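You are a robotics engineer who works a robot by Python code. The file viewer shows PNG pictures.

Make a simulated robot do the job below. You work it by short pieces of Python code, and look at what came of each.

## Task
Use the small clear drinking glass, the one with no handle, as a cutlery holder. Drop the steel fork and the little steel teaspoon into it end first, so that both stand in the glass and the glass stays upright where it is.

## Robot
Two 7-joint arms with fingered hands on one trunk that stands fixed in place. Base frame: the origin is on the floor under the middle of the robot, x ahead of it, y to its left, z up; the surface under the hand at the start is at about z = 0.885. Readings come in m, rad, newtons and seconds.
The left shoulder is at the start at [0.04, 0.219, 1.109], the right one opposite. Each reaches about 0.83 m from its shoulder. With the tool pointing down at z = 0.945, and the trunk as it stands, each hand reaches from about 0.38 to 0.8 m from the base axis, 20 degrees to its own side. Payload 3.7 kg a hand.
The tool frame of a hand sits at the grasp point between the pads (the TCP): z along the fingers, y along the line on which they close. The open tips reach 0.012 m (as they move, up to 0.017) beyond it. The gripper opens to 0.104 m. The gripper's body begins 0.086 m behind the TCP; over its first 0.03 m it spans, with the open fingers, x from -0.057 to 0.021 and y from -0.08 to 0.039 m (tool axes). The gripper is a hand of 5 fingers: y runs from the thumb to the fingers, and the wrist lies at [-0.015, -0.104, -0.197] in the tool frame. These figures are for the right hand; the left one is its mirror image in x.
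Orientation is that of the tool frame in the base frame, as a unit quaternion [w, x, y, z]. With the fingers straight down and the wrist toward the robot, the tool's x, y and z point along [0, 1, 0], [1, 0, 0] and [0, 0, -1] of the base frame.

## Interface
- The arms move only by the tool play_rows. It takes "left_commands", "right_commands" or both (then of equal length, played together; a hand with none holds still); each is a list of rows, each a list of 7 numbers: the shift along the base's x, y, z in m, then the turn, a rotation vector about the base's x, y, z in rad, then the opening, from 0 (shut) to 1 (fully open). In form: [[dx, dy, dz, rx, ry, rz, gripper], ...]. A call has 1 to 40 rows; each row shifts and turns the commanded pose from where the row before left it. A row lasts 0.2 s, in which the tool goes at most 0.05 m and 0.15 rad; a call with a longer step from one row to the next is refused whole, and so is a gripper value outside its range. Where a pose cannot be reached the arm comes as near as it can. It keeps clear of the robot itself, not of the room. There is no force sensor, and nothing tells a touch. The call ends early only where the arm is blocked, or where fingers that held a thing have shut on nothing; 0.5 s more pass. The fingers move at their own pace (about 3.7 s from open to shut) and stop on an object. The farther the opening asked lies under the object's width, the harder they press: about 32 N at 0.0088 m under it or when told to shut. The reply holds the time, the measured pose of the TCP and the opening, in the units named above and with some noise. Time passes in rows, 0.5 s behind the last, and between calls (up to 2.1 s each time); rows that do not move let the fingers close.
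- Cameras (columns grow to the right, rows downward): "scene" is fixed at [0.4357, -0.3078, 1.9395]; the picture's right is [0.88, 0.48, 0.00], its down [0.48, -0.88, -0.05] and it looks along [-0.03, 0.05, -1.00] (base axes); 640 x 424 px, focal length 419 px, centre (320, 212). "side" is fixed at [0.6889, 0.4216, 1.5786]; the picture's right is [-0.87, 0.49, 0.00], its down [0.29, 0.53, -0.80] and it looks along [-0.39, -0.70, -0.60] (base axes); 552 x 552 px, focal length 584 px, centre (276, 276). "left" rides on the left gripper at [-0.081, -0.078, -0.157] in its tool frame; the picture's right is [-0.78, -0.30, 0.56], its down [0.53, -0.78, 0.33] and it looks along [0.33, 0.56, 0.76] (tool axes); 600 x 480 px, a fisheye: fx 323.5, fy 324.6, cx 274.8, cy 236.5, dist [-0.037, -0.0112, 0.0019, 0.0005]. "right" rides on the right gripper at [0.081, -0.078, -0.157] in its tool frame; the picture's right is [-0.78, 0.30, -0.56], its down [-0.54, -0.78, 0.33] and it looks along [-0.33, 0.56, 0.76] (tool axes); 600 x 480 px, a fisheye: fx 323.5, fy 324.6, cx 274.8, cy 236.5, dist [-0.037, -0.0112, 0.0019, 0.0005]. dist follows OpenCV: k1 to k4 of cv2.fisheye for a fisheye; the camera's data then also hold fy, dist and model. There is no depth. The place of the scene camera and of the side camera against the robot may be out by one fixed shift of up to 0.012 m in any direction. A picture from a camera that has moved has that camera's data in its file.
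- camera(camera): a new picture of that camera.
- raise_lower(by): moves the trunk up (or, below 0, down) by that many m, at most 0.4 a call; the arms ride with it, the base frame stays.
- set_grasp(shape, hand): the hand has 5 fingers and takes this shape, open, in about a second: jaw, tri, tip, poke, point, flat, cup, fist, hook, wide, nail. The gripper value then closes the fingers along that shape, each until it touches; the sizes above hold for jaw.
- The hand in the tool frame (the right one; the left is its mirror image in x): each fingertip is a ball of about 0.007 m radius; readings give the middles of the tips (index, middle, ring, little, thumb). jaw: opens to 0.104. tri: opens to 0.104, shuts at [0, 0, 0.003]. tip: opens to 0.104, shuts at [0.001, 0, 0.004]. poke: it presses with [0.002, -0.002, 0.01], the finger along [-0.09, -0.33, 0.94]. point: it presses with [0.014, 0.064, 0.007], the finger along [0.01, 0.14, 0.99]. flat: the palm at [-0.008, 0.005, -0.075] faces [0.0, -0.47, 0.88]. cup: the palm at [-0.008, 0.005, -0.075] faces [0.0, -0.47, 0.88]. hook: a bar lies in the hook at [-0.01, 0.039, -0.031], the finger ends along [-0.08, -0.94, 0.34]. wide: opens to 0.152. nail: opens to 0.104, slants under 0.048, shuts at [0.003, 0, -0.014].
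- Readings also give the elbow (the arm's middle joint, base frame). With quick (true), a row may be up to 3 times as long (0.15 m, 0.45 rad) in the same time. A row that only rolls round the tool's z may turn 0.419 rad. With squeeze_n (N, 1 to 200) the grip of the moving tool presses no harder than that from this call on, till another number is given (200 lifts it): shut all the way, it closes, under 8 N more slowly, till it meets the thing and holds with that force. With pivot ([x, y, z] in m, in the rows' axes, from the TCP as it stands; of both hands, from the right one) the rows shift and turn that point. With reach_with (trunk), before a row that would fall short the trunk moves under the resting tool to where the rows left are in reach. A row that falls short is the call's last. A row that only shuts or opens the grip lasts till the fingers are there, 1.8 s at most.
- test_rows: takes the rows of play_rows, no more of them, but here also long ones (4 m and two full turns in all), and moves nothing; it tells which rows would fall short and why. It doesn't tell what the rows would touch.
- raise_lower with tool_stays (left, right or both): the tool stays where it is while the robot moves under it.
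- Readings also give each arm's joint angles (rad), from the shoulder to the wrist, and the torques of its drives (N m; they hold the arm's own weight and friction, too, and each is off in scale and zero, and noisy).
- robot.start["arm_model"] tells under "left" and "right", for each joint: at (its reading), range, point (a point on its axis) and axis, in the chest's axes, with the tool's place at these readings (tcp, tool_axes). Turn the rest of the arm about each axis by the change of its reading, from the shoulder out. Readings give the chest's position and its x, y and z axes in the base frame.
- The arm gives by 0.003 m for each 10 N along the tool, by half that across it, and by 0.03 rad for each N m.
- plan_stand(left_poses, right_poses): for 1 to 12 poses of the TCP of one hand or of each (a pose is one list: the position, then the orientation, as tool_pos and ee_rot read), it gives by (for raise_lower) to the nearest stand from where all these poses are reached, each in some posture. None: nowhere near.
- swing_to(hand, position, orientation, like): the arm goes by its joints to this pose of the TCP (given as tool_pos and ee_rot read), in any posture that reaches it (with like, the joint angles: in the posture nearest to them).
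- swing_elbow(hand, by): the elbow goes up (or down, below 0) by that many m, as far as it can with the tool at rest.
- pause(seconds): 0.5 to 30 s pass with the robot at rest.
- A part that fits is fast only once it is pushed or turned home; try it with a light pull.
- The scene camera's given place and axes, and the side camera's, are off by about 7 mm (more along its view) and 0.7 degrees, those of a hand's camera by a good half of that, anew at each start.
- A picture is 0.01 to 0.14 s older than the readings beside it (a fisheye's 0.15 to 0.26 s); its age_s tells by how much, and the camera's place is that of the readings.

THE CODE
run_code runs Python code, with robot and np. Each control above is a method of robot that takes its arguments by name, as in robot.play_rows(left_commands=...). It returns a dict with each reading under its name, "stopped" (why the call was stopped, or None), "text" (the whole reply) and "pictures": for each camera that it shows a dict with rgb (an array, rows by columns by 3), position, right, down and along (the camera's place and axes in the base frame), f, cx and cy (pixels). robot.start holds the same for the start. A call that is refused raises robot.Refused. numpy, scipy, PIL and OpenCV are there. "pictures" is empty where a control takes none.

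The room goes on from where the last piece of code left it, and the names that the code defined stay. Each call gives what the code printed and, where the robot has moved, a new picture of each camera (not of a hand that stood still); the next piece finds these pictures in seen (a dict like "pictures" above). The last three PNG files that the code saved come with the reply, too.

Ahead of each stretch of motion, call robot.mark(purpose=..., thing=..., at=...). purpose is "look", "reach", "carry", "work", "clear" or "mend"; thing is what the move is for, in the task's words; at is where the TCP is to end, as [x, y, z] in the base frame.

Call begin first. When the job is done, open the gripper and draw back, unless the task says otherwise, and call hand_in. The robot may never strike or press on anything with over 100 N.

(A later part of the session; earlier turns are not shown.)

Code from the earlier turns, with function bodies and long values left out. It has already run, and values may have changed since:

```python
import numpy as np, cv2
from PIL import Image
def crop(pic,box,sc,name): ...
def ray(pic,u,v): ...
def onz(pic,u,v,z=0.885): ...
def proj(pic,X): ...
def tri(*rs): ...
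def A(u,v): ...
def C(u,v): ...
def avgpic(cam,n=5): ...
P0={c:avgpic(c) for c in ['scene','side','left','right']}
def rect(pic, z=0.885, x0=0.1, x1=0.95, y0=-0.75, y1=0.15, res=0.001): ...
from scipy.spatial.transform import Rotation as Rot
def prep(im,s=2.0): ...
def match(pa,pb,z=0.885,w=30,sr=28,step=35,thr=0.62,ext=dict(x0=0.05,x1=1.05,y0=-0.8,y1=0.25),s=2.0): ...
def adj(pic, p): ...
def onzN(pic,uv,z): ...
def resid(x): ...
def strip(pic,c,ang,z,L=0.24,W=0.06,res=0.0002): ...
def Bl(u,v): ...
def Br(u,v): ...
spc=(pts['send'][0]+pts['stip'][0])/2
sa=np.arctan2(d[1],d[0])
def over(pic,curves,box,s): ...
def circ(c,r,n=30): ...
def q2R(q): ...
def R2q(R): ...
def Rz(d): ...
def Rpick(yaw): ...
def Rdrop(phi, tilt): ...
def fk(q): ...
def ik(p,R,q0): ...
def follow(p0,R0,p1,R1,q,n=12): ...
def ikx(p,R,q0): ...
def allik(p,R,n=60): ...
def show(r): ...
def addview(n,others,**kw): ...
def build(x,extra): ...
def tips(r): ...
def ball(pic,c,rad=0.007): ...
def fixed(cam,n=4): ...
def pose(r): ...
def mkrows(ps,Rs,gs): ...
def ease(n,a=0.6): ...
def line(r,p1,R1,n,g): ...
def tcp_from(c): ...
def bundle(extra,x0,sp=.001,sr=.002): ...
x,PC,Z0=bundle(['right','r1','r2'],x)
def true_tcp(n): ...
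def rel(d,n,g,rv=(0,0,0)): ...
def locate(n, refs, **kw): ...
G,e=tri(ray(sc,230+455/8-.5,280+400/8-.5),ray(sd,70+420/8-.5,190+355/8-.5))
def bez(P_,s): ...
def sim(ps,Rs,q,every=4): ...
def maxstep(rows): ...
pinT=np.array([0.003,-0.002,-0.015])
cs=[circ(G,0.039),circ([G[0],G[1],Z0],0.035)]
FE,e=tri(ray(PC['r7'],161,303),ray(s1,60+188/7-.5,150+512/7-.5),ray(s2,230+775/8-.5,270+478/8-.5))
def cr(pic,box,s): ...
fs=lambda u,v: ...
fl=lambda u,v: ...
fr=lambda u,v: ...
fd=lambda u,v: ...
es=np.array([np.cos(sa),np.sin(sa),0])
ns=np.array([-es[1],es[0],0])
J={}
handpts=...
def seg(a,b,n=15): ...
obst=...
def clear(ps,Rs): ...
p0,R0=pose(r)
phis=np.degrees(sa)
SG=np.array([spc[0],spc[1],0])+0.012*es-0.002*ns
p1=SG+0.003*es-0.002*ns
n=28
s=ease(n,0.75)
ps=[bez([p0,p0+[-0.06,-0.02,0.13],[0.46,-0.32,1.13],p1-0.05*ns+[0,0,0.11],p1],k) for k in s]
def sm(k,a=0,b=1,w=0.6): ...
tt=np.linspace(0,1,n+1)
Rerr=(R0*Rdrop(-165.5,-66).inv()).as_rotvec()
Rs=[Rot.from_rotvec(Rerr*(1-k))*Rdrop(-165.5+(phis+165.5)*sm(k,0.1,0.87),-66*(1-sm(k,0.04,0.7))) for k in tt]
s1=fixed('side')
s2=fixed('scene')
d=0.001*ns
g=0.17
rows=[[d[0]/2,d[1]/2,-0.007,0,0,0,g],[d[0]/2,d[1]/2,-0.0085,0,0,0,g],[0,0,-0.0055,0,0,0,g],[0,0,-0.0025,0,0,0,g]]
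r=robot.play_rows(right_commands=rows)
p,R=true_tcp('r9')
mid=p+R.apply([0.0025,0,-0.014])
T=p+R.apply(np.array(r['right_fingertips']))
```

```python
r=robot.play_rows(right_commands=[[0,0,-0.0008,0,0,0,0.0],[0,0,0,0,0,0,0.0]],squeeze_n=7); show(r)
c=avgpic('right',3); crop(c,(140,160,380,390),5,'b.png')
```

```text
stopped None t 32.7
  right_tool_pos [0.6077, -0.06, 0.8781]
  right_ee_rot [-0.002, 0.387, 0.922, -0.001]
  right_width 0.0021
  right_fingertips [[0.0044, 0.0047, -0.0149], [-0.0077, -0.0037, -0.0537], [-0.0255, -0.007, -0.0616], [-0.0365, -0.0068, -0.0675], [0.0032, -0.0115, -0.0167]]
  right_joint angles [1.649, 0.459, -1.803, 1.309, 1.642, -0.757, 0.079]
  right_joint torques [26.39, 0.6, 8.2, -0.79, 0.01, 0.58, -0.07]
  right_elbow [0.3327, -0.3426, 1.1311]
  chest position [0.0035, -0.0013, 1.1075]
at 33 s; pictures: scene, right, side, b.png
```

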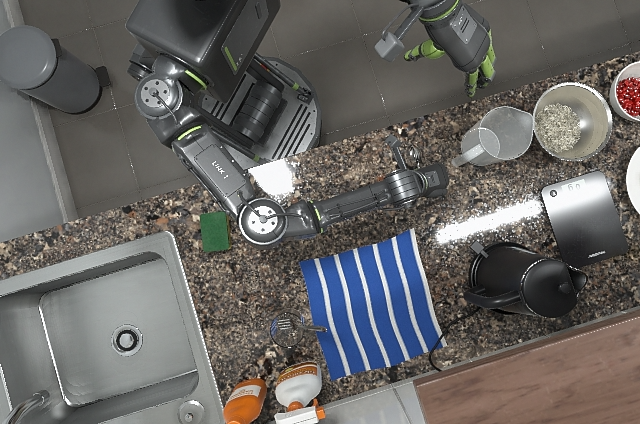

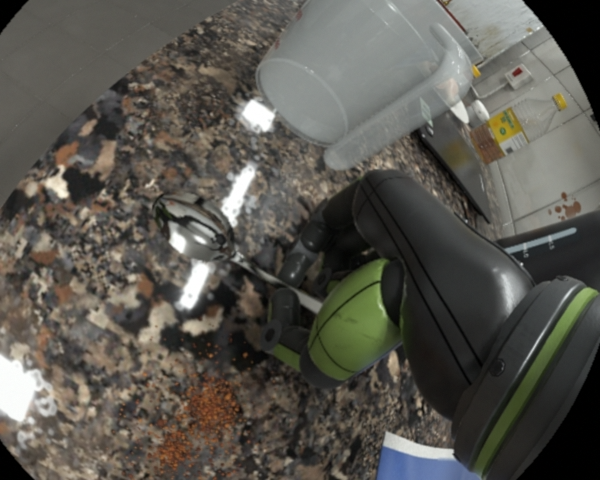

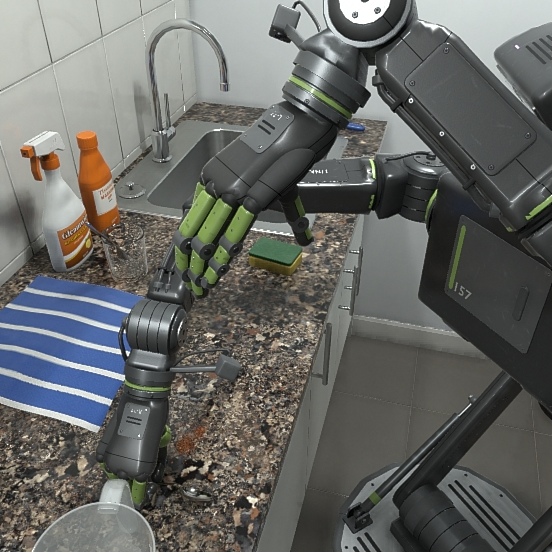

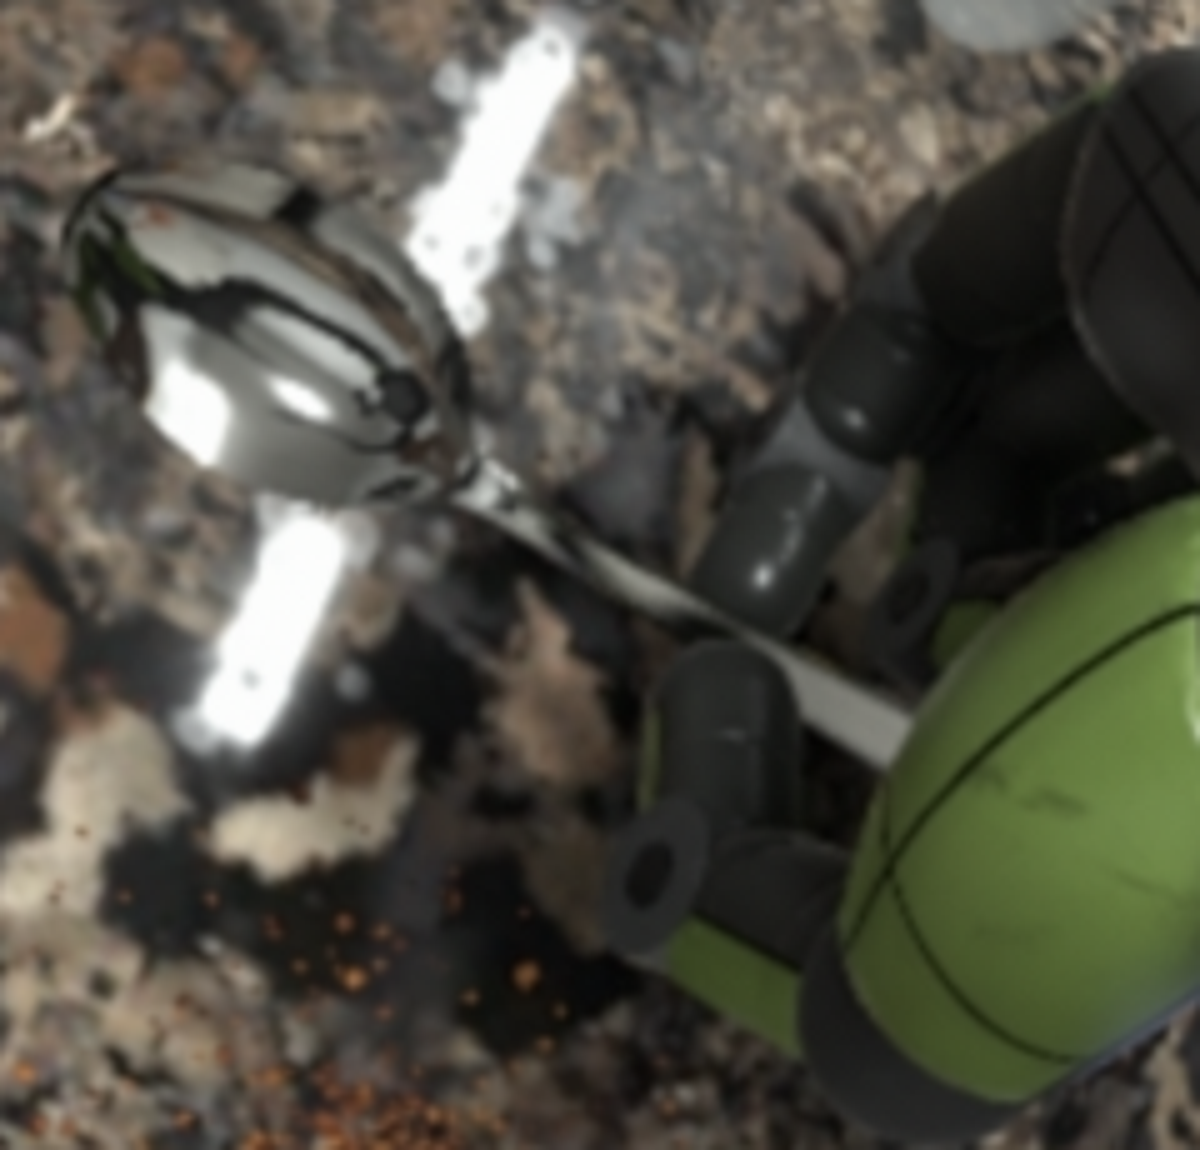

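```python
robot.mark(purpose='carry',thing='little steel teaspoon',at=[0.48,-0.545,1.0])
rows=[[0,0,0.005,0,0,0,0],[0,0,0.008,0,0,0,0]]+[[float(-k*ns[0]),float(-k*ns[1]),0.008,0,0,0,0.0] for k in (0.001,0.002,0.003)]
r=robot.play_rows(right_commands=rows); show(r)
P0['r10']=avgpic('right',3); crop(P0['r10'],(120,160,380,390),5,'b.png')
s1=fixed('side'); crop(s1,(110,430,230,530),8,'c.png')
```

```text
stopped None t 34.2
  right_tool_pos [0.6027, -0.0614, 0.9168]
  right_ee_rot [-0.001, 0.387, 0.922, 0.0]
  right_width 0.0
  right_fingertips [[0.0033, 0.0029, -0.0139], [-0.0081, -0.0021, -0.0587], [-0.025, -0.0043, -0.0658], [-0.0364, -0.0054, -0.0698], [0.0027, -0.0108, -0.0148]]
  right_joint angles [1.719, 0.482, -1.794, 1.347, 1.681, -0.808, 0.087]
  right_joint torques [25.3, 0.04, 7.82, -0.97, 0.08, 0.7, -0.07]
  right_elbow [0.3294, -0.347, 1.1488]
  chest position [0.0024, 0.0004, 1.1099]
at 34 s; pictures: scene, right, side, b.png, c.png
```

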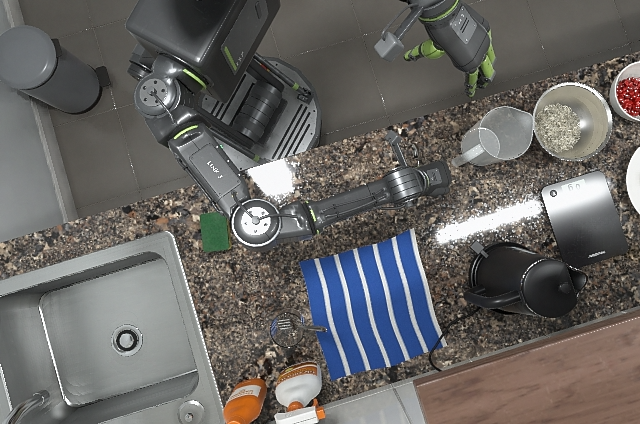

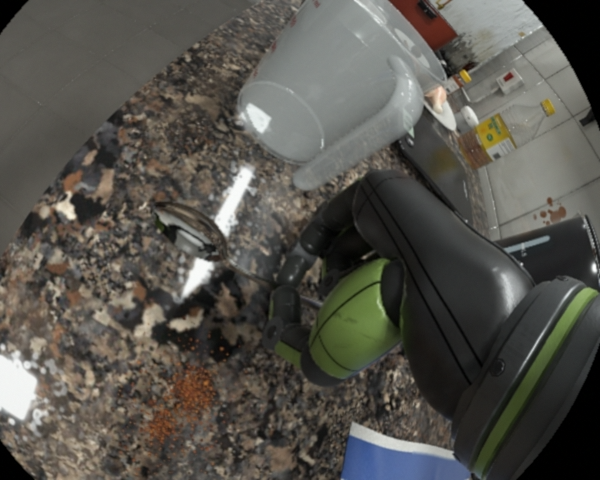

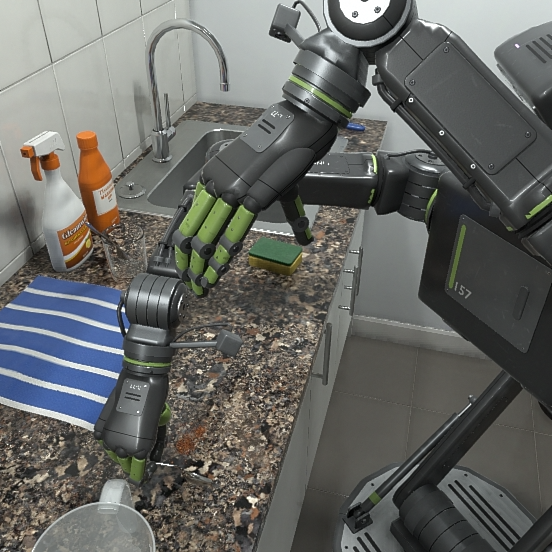

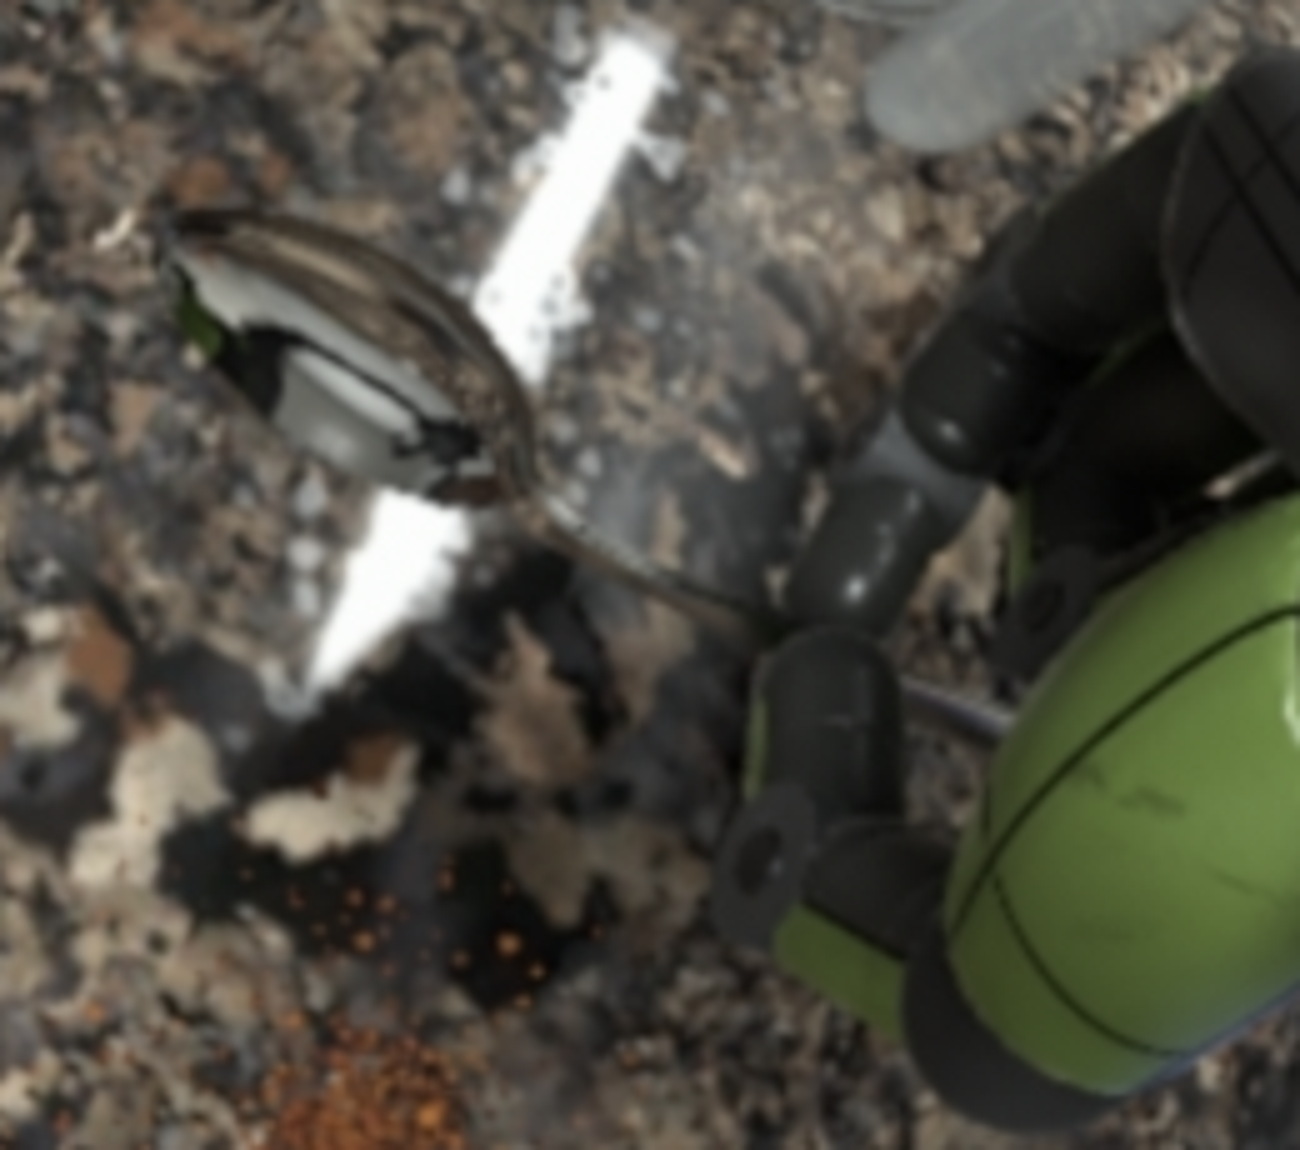

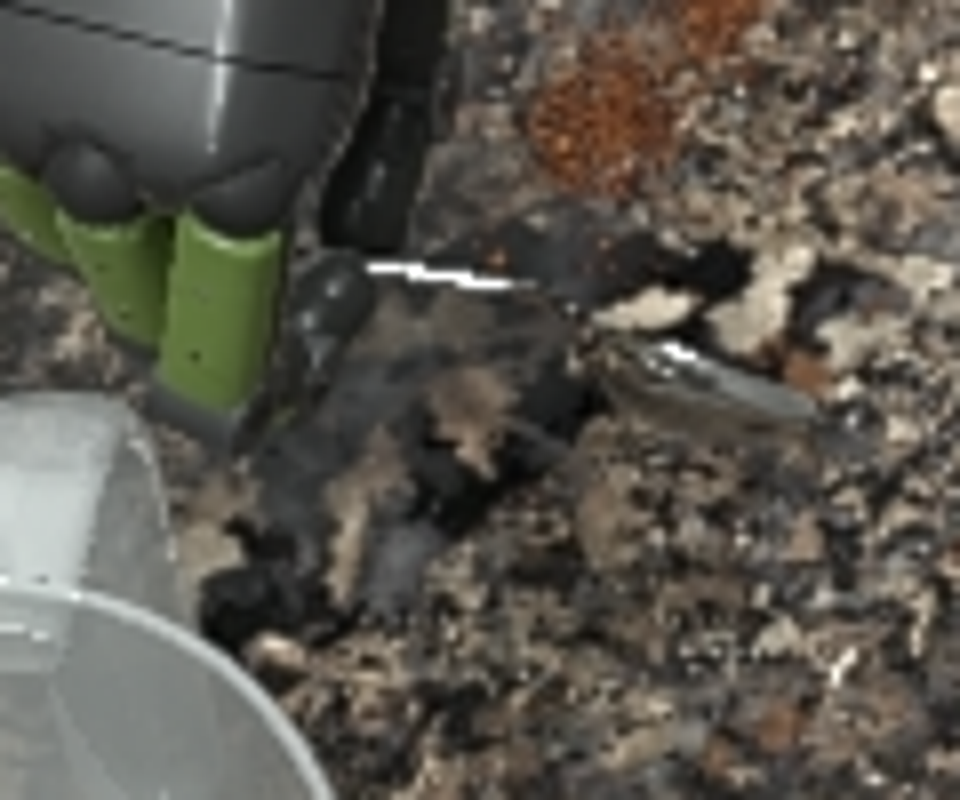

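```python
locate('r10',['scene','side','left','r8'],step=25,w=24,s=1.5,sr=12)
p,R=true_tcp('r10')
St,e=tri(ray(PC['r10'],120+155/5-.5,160+228/5-.5),ray(s1,110+822/8-.5,430+420/8-.5)); print(St,np.array(e),R.inv().apply(St-p))
Sn,e=tri(ray(PC['r10'],120+555/5-.5,160+520/5-.5),ray(s1,110+560/8-.5,430+305/8-.5)); print(Sn,np.array(e),R.inv().apply(Sn-p))
tipT=R.inv().apply(St-p)
p0,R0=pose(r)
for phi,tl in [(-45,60),(-60,60),(-75,60)]:
    print(phi,tl)
    R1=Rdrop(phi,tl); 
    pin1=np.array([G[0],G[1],1.09])+0.014*np.array([np.cos(np.radians(-110)),np.sin(np.radians(-110)),0])
    p1=pin1-R1.apply(pinT)
    n=24; s=ease(n,0.75); tt=np.linspace(0,1,n+1)
    ps=[bez([p0,p0-0.07*ns+[0,0,0.11],[0.46,-0.33,1.13],p1+[-0.035,0.08,0.02],p1],k) for k in s]
    rv=(R1*R0.inv()).as_rotvec(); Rs=[Rot.from_rotvec(rv*sm(k,0.03,0.75))*R0 for k in tt]
    rows=mkrows(ps,Rs,0.0); print(maxstep(rows)); 
    sim(ps+[p1-[0,0,0.09]],Rs+[R1],np.array(r['right_joint angles']),6); clear(ps,Rs); print('-- in'); clear([p1-[0,0,k] for k in np.linspace(0,0.09,7)],[R1]*7)
    print('spoon-fork',min(np.linalg.norm(seg(pp+RR.apply(pinT),t)[:,None]-obst['fork'][None],axis=2).min() for pp,RR in zip(ps,Rs) for t in (pp+RR.apply(tipT),pp+RR.apply(pinT)-[0,0,0.083])))
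```

```text
r10 {'scene': 55, 'side': 43, 'left': 68, 'r8': 72} [-0.0003 -0.0017  0.0031  0.      0.0005  0.0007]
[0.5424 0.0001 0.9244] [0.0008 0.0008] [ 0.087  -0.0018 -0.0087]
[ 0.572  -0.0382  0.9282] [0.0005 0.0005] [ 0.0389 -0.0073 -0.0126]
-45 60
(np.float64(0.038638412717132385), np.float64(0.07884880307990216))
0 [ 0.603 -0.061  0.917] [ 1.71  0.48 -1.79  1.33  1.69 -0.81  0.08] 0.0 elb [ 0.33 -0.35  1.15] wr [ 0.54 -0.15  1.11]
6 [ 0.561 -0.124  0.992] [ 1.96  0.68 -1.86  1.71  1.44 -0.92  0.27] 0.0 elb [ 0.28 -0.4   1.2 ] wr [ 0.46 -0.17  1.19]
12 [ 0.492 -0.309  1.082] [ 2.27  1.23 -1.9   2.13  1.22 -1.12 -0.02] 0.0 elb [ 0.14 -0.51  1.18] wr [ 0.33 -0.3   1.24]
18 [ 0.471 -0.486  1.098] [ 2.31  1.7  -1.89  2.08  1.14 -0.95 -0.67] 0.0 elb [ 0.03 -0.54  1.09] wr [ 0.28 -0.44  1.21]
24 [ 0.487 -0.556  1.085] [ 2.29  1.71 -1.92  1.84  1.3  -0.82 -0.95] 0.0 elb [ 0.03 -0.54  1.09] wr [ 0.3  -0.51  1.2 ]
25 [ 0.487 -0.556  0.995] [ 2.21  1.78 -2.11  1.88  1.14 -0.57 -0.86] 0.0 elb [ 0.01 -0.53  1.07] wr [ 0.3  -0.51  1.11]
fork 0.073 at 24 [0.337 0.337 0.339 0.341 0.338 0.33  0.32  0.309]
rim 0.112 at 24 
jughandle 0.034 at 0 
jugrim 0.09 at 0 
spray 0.11 at 24 
left 0.185 at 5 
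-- in
fork 0.024 at 6 [0.073 0.065 0.057 0.049 0.041 0.032 0.024]
rim 0.026 at 6 
jughandle 0.52 at 6 
jugrim 0.56 at 5 
spray 0.102 at 6 
left 0.513 at 0 
spoon-fork 0.05575138309553918
-60 60
(np.float64(0.038857921470081574), np.float64(0.08088049541626433))
0 [ 0.603 -0.061  0.917] [ 1.71  0.48 -1.79  1.33  1.69 -0.81  0.08] 0.0 elb [ 0.33 -0.35  1.15] wr [ 0.54 -0.15  1.11]
6 [ 0.561 -0.124  0.992] [ 1.98  0.64 -1.88  1.7   1.43 -0.96  0.35] 0.0 elb [ 0.29 -0.39  1.21] wr [ 0.46 -0.16  1.19]
12 [ 0.491 -0.31   1.082] [ 2.32  1.12 -1.96  2.13  1.16 -1.26  0.21] 0.0 elb [ 0.16 -0.5   1.21] wr [ 0.34 -0.27  1.24]
18 [ 0.468 -0.488  1.098] [ 2.38  1.59 -2.    2.14  0.85 -1.16 -0.27] 0.0 elb [ 0.06 -0.54  1.11] wr [ 0.3  -0.4   1.21]
24 [ 0.484 -0.559  1.085] [ 2.36  1.64 -2.02  1.93  0.91 -0.97 -0.47] 0.0 elb [ 0.04 -0.54  1.1 ] wr [ 0.31 -0.47  1.2 ]
25 [ 0.484 -0.559  0.995] [ 2.26  1.71 -2.21  1.98  0.65 -0.79 -0.26] 0.001 elb [ 0.03 -0.54  1.08] wr [ 0.31 -0.47  1.11]
fork 0.066 at 24 [0.337 0.337 0.34  0.344 0.34  0.332 0.323 0.31 ]
rim 0.111 at 24 
jughandle 0.034 at 0 
jugrim 0.09 at 0 
spray 0.104 at 24 
left 0.177 at 6 
-- in
fork 0.016 at 6 [0.066 0.057 0.049 0.04  0.032 0.024 0.016]
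rim 0.025 at 6 
jughandle 0.511 at 6 
jugrim 0.551 at 6 
spray 0.096 at 6 
left 0.472 at 0 
spoon-fork 0.05568685170568616
-75 60
(np.float64(0.039042216400814574), np.float64(0.08699234730169843))
0 [ 0.603 -0.061  0.917] [ 1.71  0.48 -1.79  1.33  1.69 -0.81  0.08] 0.0 elb [ 0.33 -0.35  1.15] wr [ 0.54 -0.15  1.11]
6 [ 0.561 -0.124  0.992] [ 2.    0.61 -1.9   1.68  1.43 -1.    0.41] 0.0 elb [ 0.29 -0.39  1.22] wr [ 0.46 -0.15  1.19]
12 [ 0.49  -0.31   1.082] [ 2.35  0.99 -2.03  2.08  1.15 -1.39  0.39] 0.0 elb [ 0.18 -0.47  1.24] wr [ 0.35 -0.24  1.24]
18 [ 0.465 -0.49   1.098] [ 2.45  1.42 -2.15  2.13  0.72 -1.39  0.06] 0.0 elb [ 0.09 -0.53  1.15] wr [ 0.32 -0.36  1.21]
24 [ 0.481 -0.561  1.085] [ 2.43  1.51 -2.17  1.95  0.7  -1.2  -0.11] 0.0 elb [ 0.07 -0.53  1.13] wr [ 0.34 -0.43  1.2 ]
25 [ 0.481 -0.561  0.995] [ 2.29  1.55 -2.31  2.    0.46 -1.07  0.12] 0.0 elb [ 0.06 -0.54  1.11] wr [ 0.34 -0.43  1.11]
fork 0.063 at 22 [0.337 0.337 0.341 0.347 0.341 0.334 0.326 0.31 ]
rim 0.111 at 24 
jughandle 0.034 at 0 
jugrim 0.09 at 0 
spray 0.096 at 24 
left 0.169 at 7 
-- in
fork 0.013 at 6 [0.064 0.055 0.047 0.038 0.03  0.021 0.013]
rim 0.023 at 6 
jughandle 0.504 at 5 
jugrim 0.546 at 5 
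spray 0.088 at 6 
left 0.433 at 0 
spoon-fork 0.05534211644365687
at 34 s; pictures: none, as the robot has not moved
```

```python
def az(d): return np.array([np.cos(np.radians(d)),np.sin(np.radians(d)),0])
pinT=np.array([0.003,-0.004,-0.0143])
def plan(phi,tl):
    R1=Rdrop(phi,tl)
    tip1=np.array([G[0],G[1],1.008])+0.013*az(210)
    p1=tip1-R1.apply(tipT)
    n=24; s=ease(n,0.75); tt=np.linspace(0,1,n+1)
    ps=[bez([p0,p0-0.07*ns+[0,0,0.11],[0.47,-0.33,1.13],p1+[-0.025,0.08,0.025],p1],k) for k in s]
    rv=(R1*R0.inv()).as_rotvec(); Rs=[Rot.from_rotvec(rv*sm(k,0.03,0.85))*R0 for k in tt]
    rows=mkrows(ps,Rs,0.0); print(phi,tl,maxstep(rows))
    sim(ps+[p1-[0,0,0.086]],Rs+[R1],np.array(r['right_joint angles']),6); clear(ps,Rs); print('-- in'); clear([p1-[0,0,k] for k in np.linspace(0,0.086,7)],[R1]*7)
    print('spoon-fork',min(np.linalg.norm(seg(pp+RR.apply(pinT),t)[:,None]-obst['fork'][None],axis=2).min() for pp,RR in zip(ps,Rs) for t in (pp+RR.apply(tipT),pp+RR.apply(pinT)-[0,0,0.083])))
    print('tip z',np.round([(pp+RR.apply(tipT))[2] for pp,RR in zip(ps,Rs)],3))
    print(robot.test_rows(right_commands=rows+[[0,0,-0.029,0,0,0,0]]*3)['text'])
    return rows,p1,R1
rows,p1,R1=plan(-25,72)
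```

```text
-25 72 (np.float64(0.03818044548998301), np.float64(0.0859518691267048))
0 [ 0.603 -0.061  0.917] [ 1.71  0.48 -1.79  1.33  1.69 -0.81  0.08] 0.0 elb [ 0.33 -0.35  1.15] wr [ 0.54 -0.15  1.11]
6 [ 0.563 -0.124  0.992] [ 1.94  0.71 -1.84  1.72  1.46 -0.87  0.18] 0.0 elb [ 0.28 -0.41  1.2 ] wr [ 0.46 -0.18  1.18]
12 [ 0.502 -0.308  1.084] [ 2.18  1.32 -1.82  2.09  1.36 -0.94 -0.33] 0.0 elb [ 0.12 -0.52  1.16] wr [ 0.34 -0.34  1.23]
18 [ 0.488 -0.484  1.102] [ 2.22  1.75 -1.84  1.93  1.65 -0.69 -1.35] 0.0 elb [ 0.01 -0.54  1.08] wr [ 0.28 -0.5   1.19]
24 [ 0.501 -0.554  1.088] [ 2.27  1.76 -1.97  1.69  1.98 -0.63 -1.87] 0.0 elb [ 0.01 -0.53  1.08] wr [ 0.29 -0.57  1.16]
25 [ 0.501 -0.554  1.002] [ 2.34  1.83 -2.25  1.7   2.14 -0.45 -2.13] 0.001 elb [ 0.   -0.53  1.06] wr [ 0.29 -0.57  1.08]
fork 0.071 at 22 [0.337 0.336 0.337 0.337 0.336 0.326 0.315 0.302]
rim 0.109 at 24 
jughandle 0.034 at 0 
jugrim 0.09 at 0 
spray 0.097 at 24 
left 0.193 at 5 
-- in
fork 0.023 at 6 [0.071 0.063 0.055 0.047 0.039 0.031 0.023]
rim 0.026 at 6 
jughandle 0.523 at 5 
jugrim 0.562 at 5 
spray 0.09 at 6 
left 0.515 at 0 
spoon-fork 0.046941245781464844
tip z [0.926 0.931 0.938 0.946 0.955 0.966 0.978 0.989 1.    1.01  1.019 1.026
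 1.031 1.034 1.035 1.035 1.033 1.029 1.026 1.021 1.017 1.014 1.011 1.009
 1.008]
every row is in reach
right fingertips at the last pose, as now bent (base frame): [[0.489, -0.547, 1.001], [0.452, -0.535, 1.027], [0.449, -0.537, 1.045], [0.449, -0.537, 1.058], [0.483, -0.558, 1.003]]
at 34 s; pictures: scene, side
```

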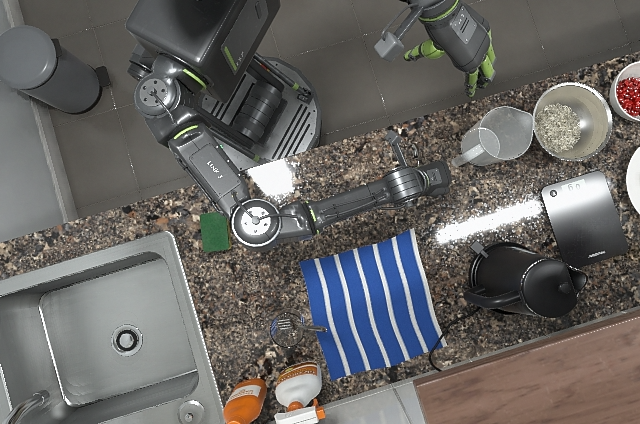

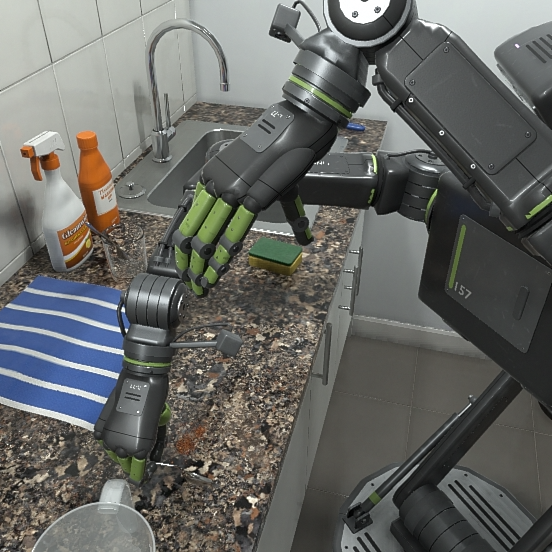

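```python
robot.mark(purpose='carry',thing='little steel teaspoon',at=[0.501,-0.554,1.002])
r=robot.play_rows(right_commands=rows); show(r)
P0['r11']=avgpic('right',3); PC['r11']=adj(P0['r11'],x[18:24])
s1=fixed('side'); s2=fixed('scene')
Image.fromarray(over(s1,cs,(60,130,200,290),7)).save('c.png')
Image.fromarray(over(s2,cs,(230,270,350,390),8)).save('a.png')
Image.fromarray(over(PC['r11'],cs,(0,90,330,360),4)).save('b.png')
```

```text
stopped None t 40.0
  right_tool_pos [0.5016, -0.5555, 1.0876]
  right_ee_rot [0.571, 0.175, 0.792, -0.128]
  right_width 0.0
  right_fingertips [[0.0033, 0.0029, -0.0139], [-0.0081, -0.0021, -0.0587], [-0.025, -0.0043, -0.0658], [-0.0364, -0.0054, -0.0698], [0.0027, -0.0108, -0.0148]]
  right_joint angles [2.251, 1.756, -1.944, 1.689, 1.972, -0.628, -1.857]
  right_joint torques [7.45, -6.13, 8.87, 1.12, 0.38, 0.92, 0.0]
  right_elbow [0.0144, -0.5335, 1.079]
  chest position [0.0014, -0.0029, 1.1072]
at 40 s; pictures: scene, right, side, c.png, a.png, b.png
```

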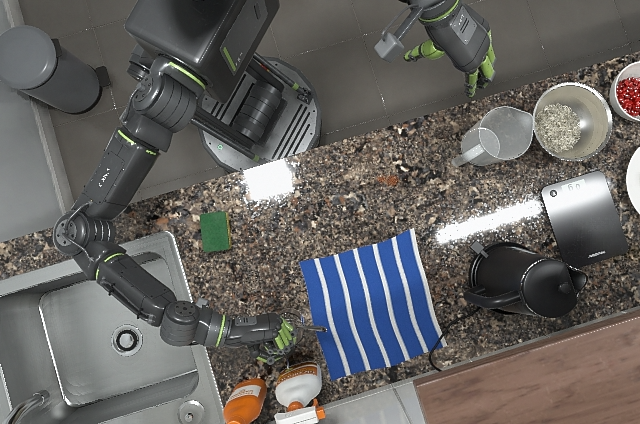

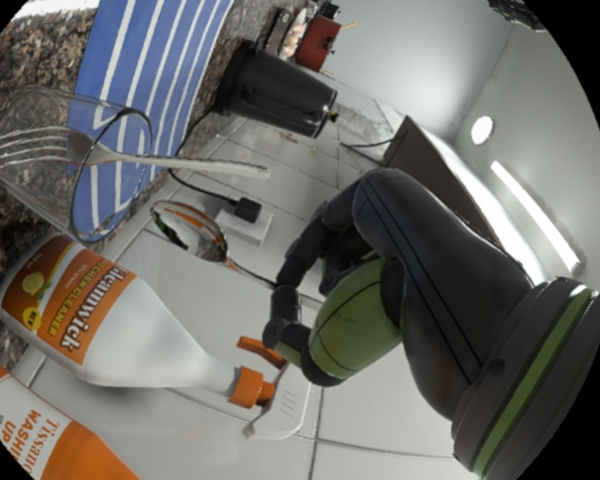

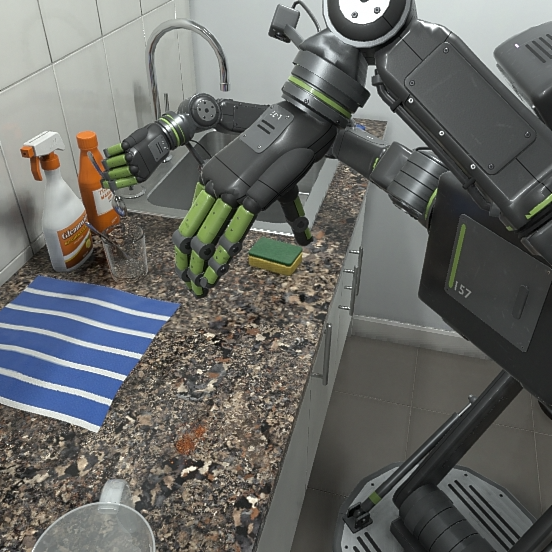

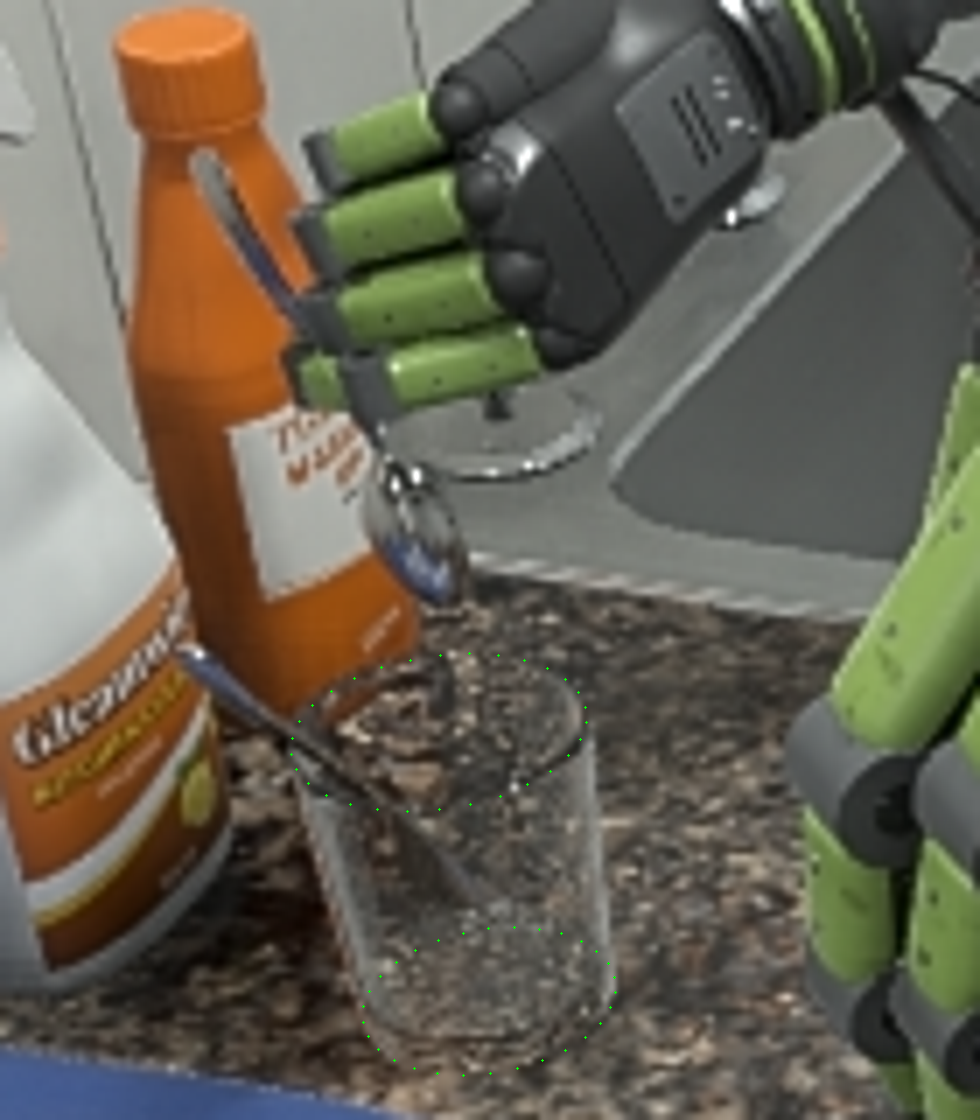

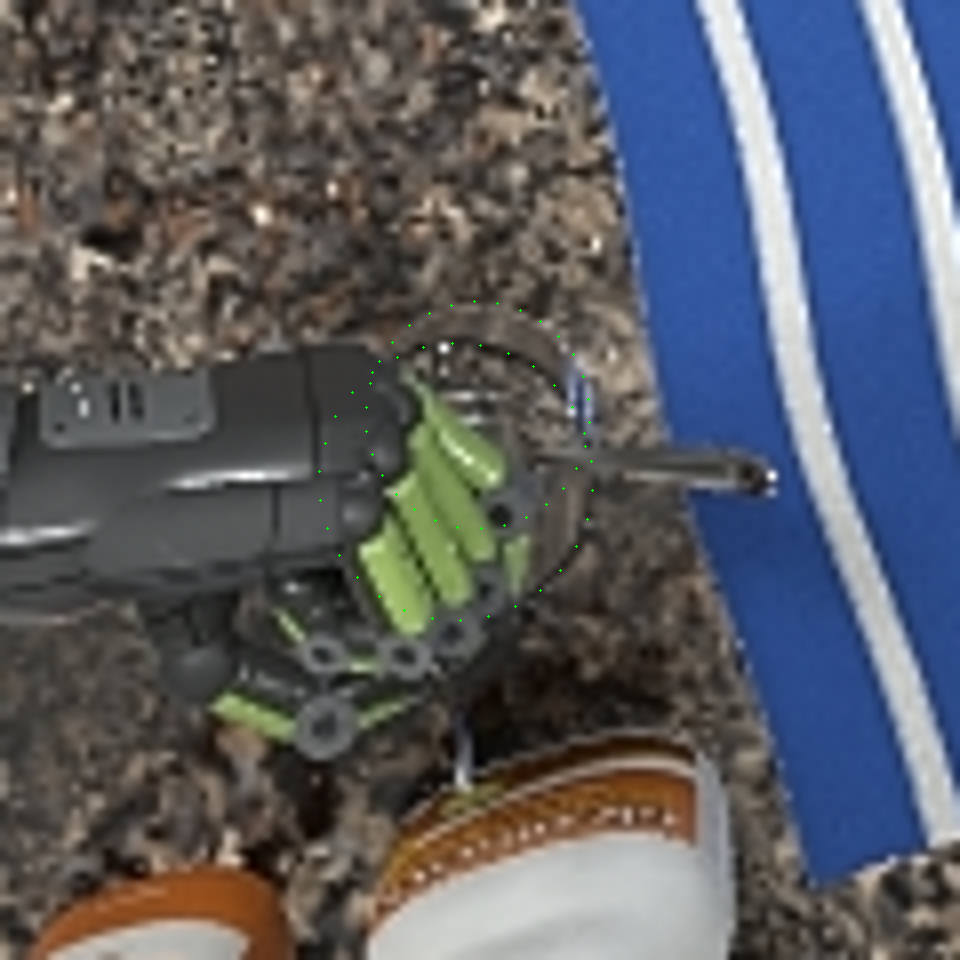

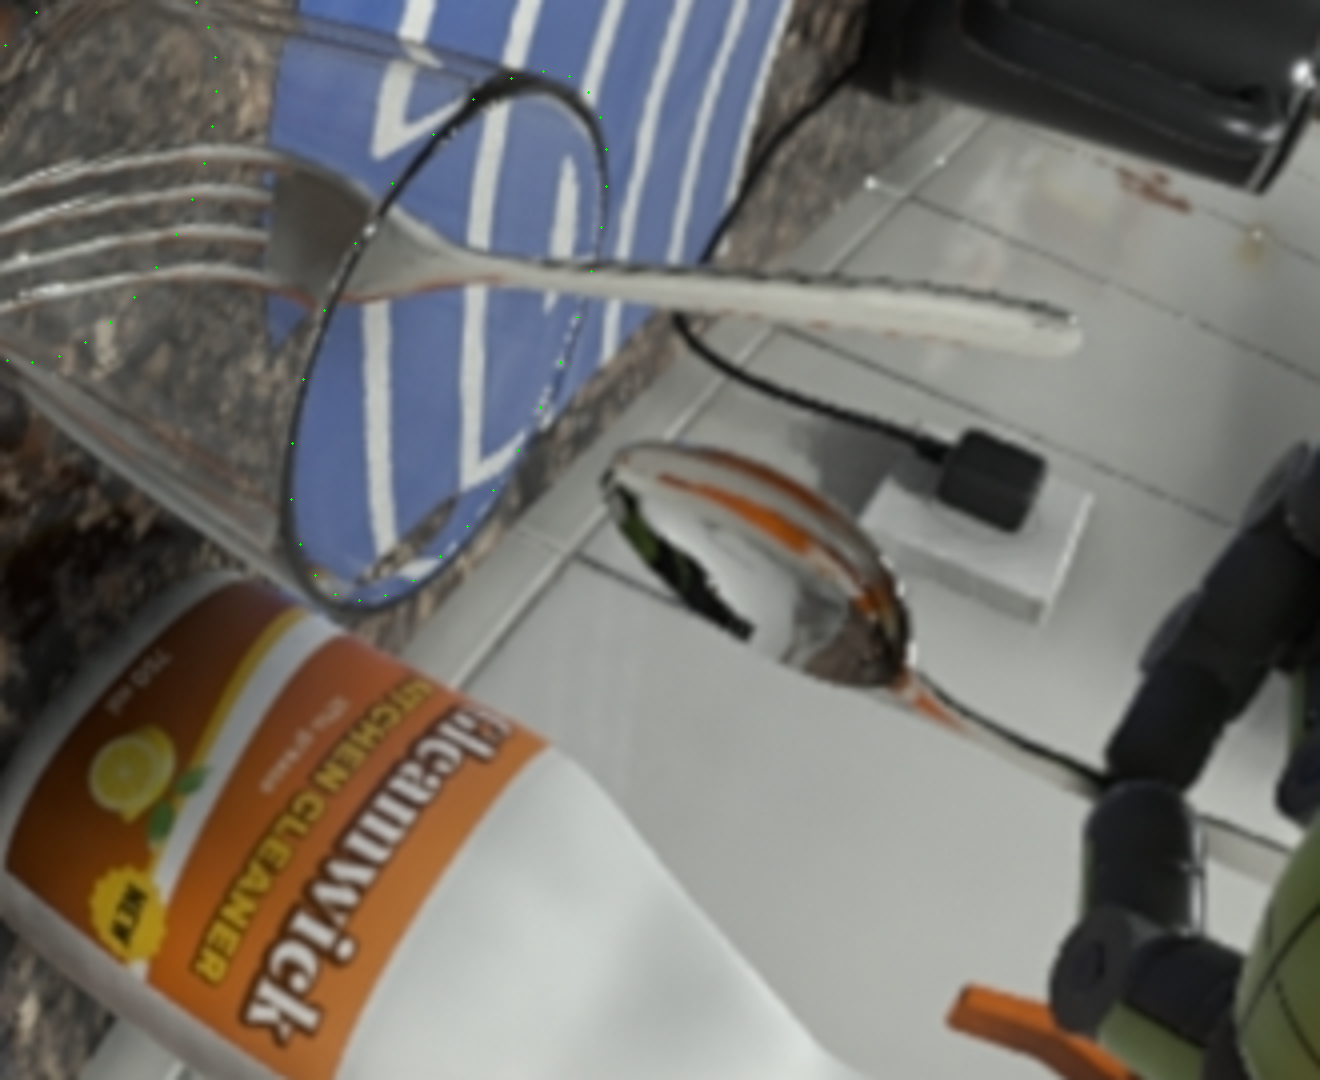

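```python
p,R=pose(r)
rr=lambda u,v: ray(PC['r11'],u/4-.5,90+v/4-.5)
St,e=tri(rr(603,478),ray(s1,60+450/7-.5,130+606/7-.5)); print('tip',St-G,np.array(e),R.inv().apply(St-p))
Se,e=tri(ray(s2,230+463/8-.5,270+790/8-.5),ray(s1,60+203/7-.5,130+150/7-.5)); print('end',Se-G,np.array(e),R.inv().apply(Se-p))
# fork profile: intersect rays with its vertical plane through the glass axis
af=az(39.5); nn=az(129.5)
for uv in [(0,252),(100,225),(200,210),(270,215),(350,240),(480,268),(590,280),(1080,335)]:
    o,d=rr(*uv); X=o+d*((G-o)@nn)/(d@nn); print(uv,'r',round((X-G)@af,4),'z',round(X[2],4))
X,e=tri(rr(270,215),ray(s1,60+455/7-.5,130+900/7-.5)); print('tine roots',(X-G)@af,(X-G)@nn,X[2],e)
```

```text
tip [-0.0107 -0.0094  0.0314] [0.0005 0.0005] [ 0.0874 -0.003  -0.0073]
end [ 0.0272 -0.0233  0.1655] [0.0013 0.0013] [-0.0526  0.0001 -0.0115]
(0, 252) r -0.0308 z 0.8998
(100, 225) r -0.0131 z 0.9064
(200, 210) r 0.0028 z 0.9158
(270, 215) r 0.0101 z 0.9263
(350, 240) r 0.0129 z 0.9426
(480, 268) r 0.021 z 0.964
(590, 280) r 0.0315 z 0.979
(1080, 335) r 0.0913 z 1.053
tine roots 0.009151048069683067 0.0011373018244653385 0.9266017119945077 [np.float64(0.0007763615368007795), np.float64(0.0007763615368007193)]
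at 40 s; pictures: none, as the robot has not moved
```

```python
r=robot.play_rows(right_commands=rel([0.0,0.001,-0.088],8,0.0)); show(r)
P0['r12']=avgpic('right',3); PC['r12']=adj(P0['r12'],x[18:24])
s1=fixed('side')
Image.fromarray(over(s1,cs,(60,150,200,300),7)).save('c.png')
Image.fromarray(over(PC['r12'],cs,(50,120,380,390),4)).save('b.png')
```

```text
stopped None t 41.9
  right_tool_pos [0.5012, -0.5538, 1.0]
  right_ee_rot [0.573, 0.176, 0.79, -0.128]
  right_width 0.0
  right_fingertips [[0.0033, 0.0029, -0.0139], [-0.0081, -0.0021, -0.0587], [-0.025, -0.0043, -0.0658], [-0.0364, -0.0054, -0.0698], [0.0027, -0.0108, -0.0148]]
  right_joint angles [2.231, 1.812, -2.178, 1.709, 2.175, -0.424, -2.152]
  right_joint torques [8.15, -5.75, 9.08, 1.27, 0.56, 0.76, -0.04]
  right_elbow [0.0002, -0.5324, 1.0624]
  chest position [0.0014, -0.0029, 1.1072]
at 42 s; pictures: scene, right, side, c.png, b.png
```

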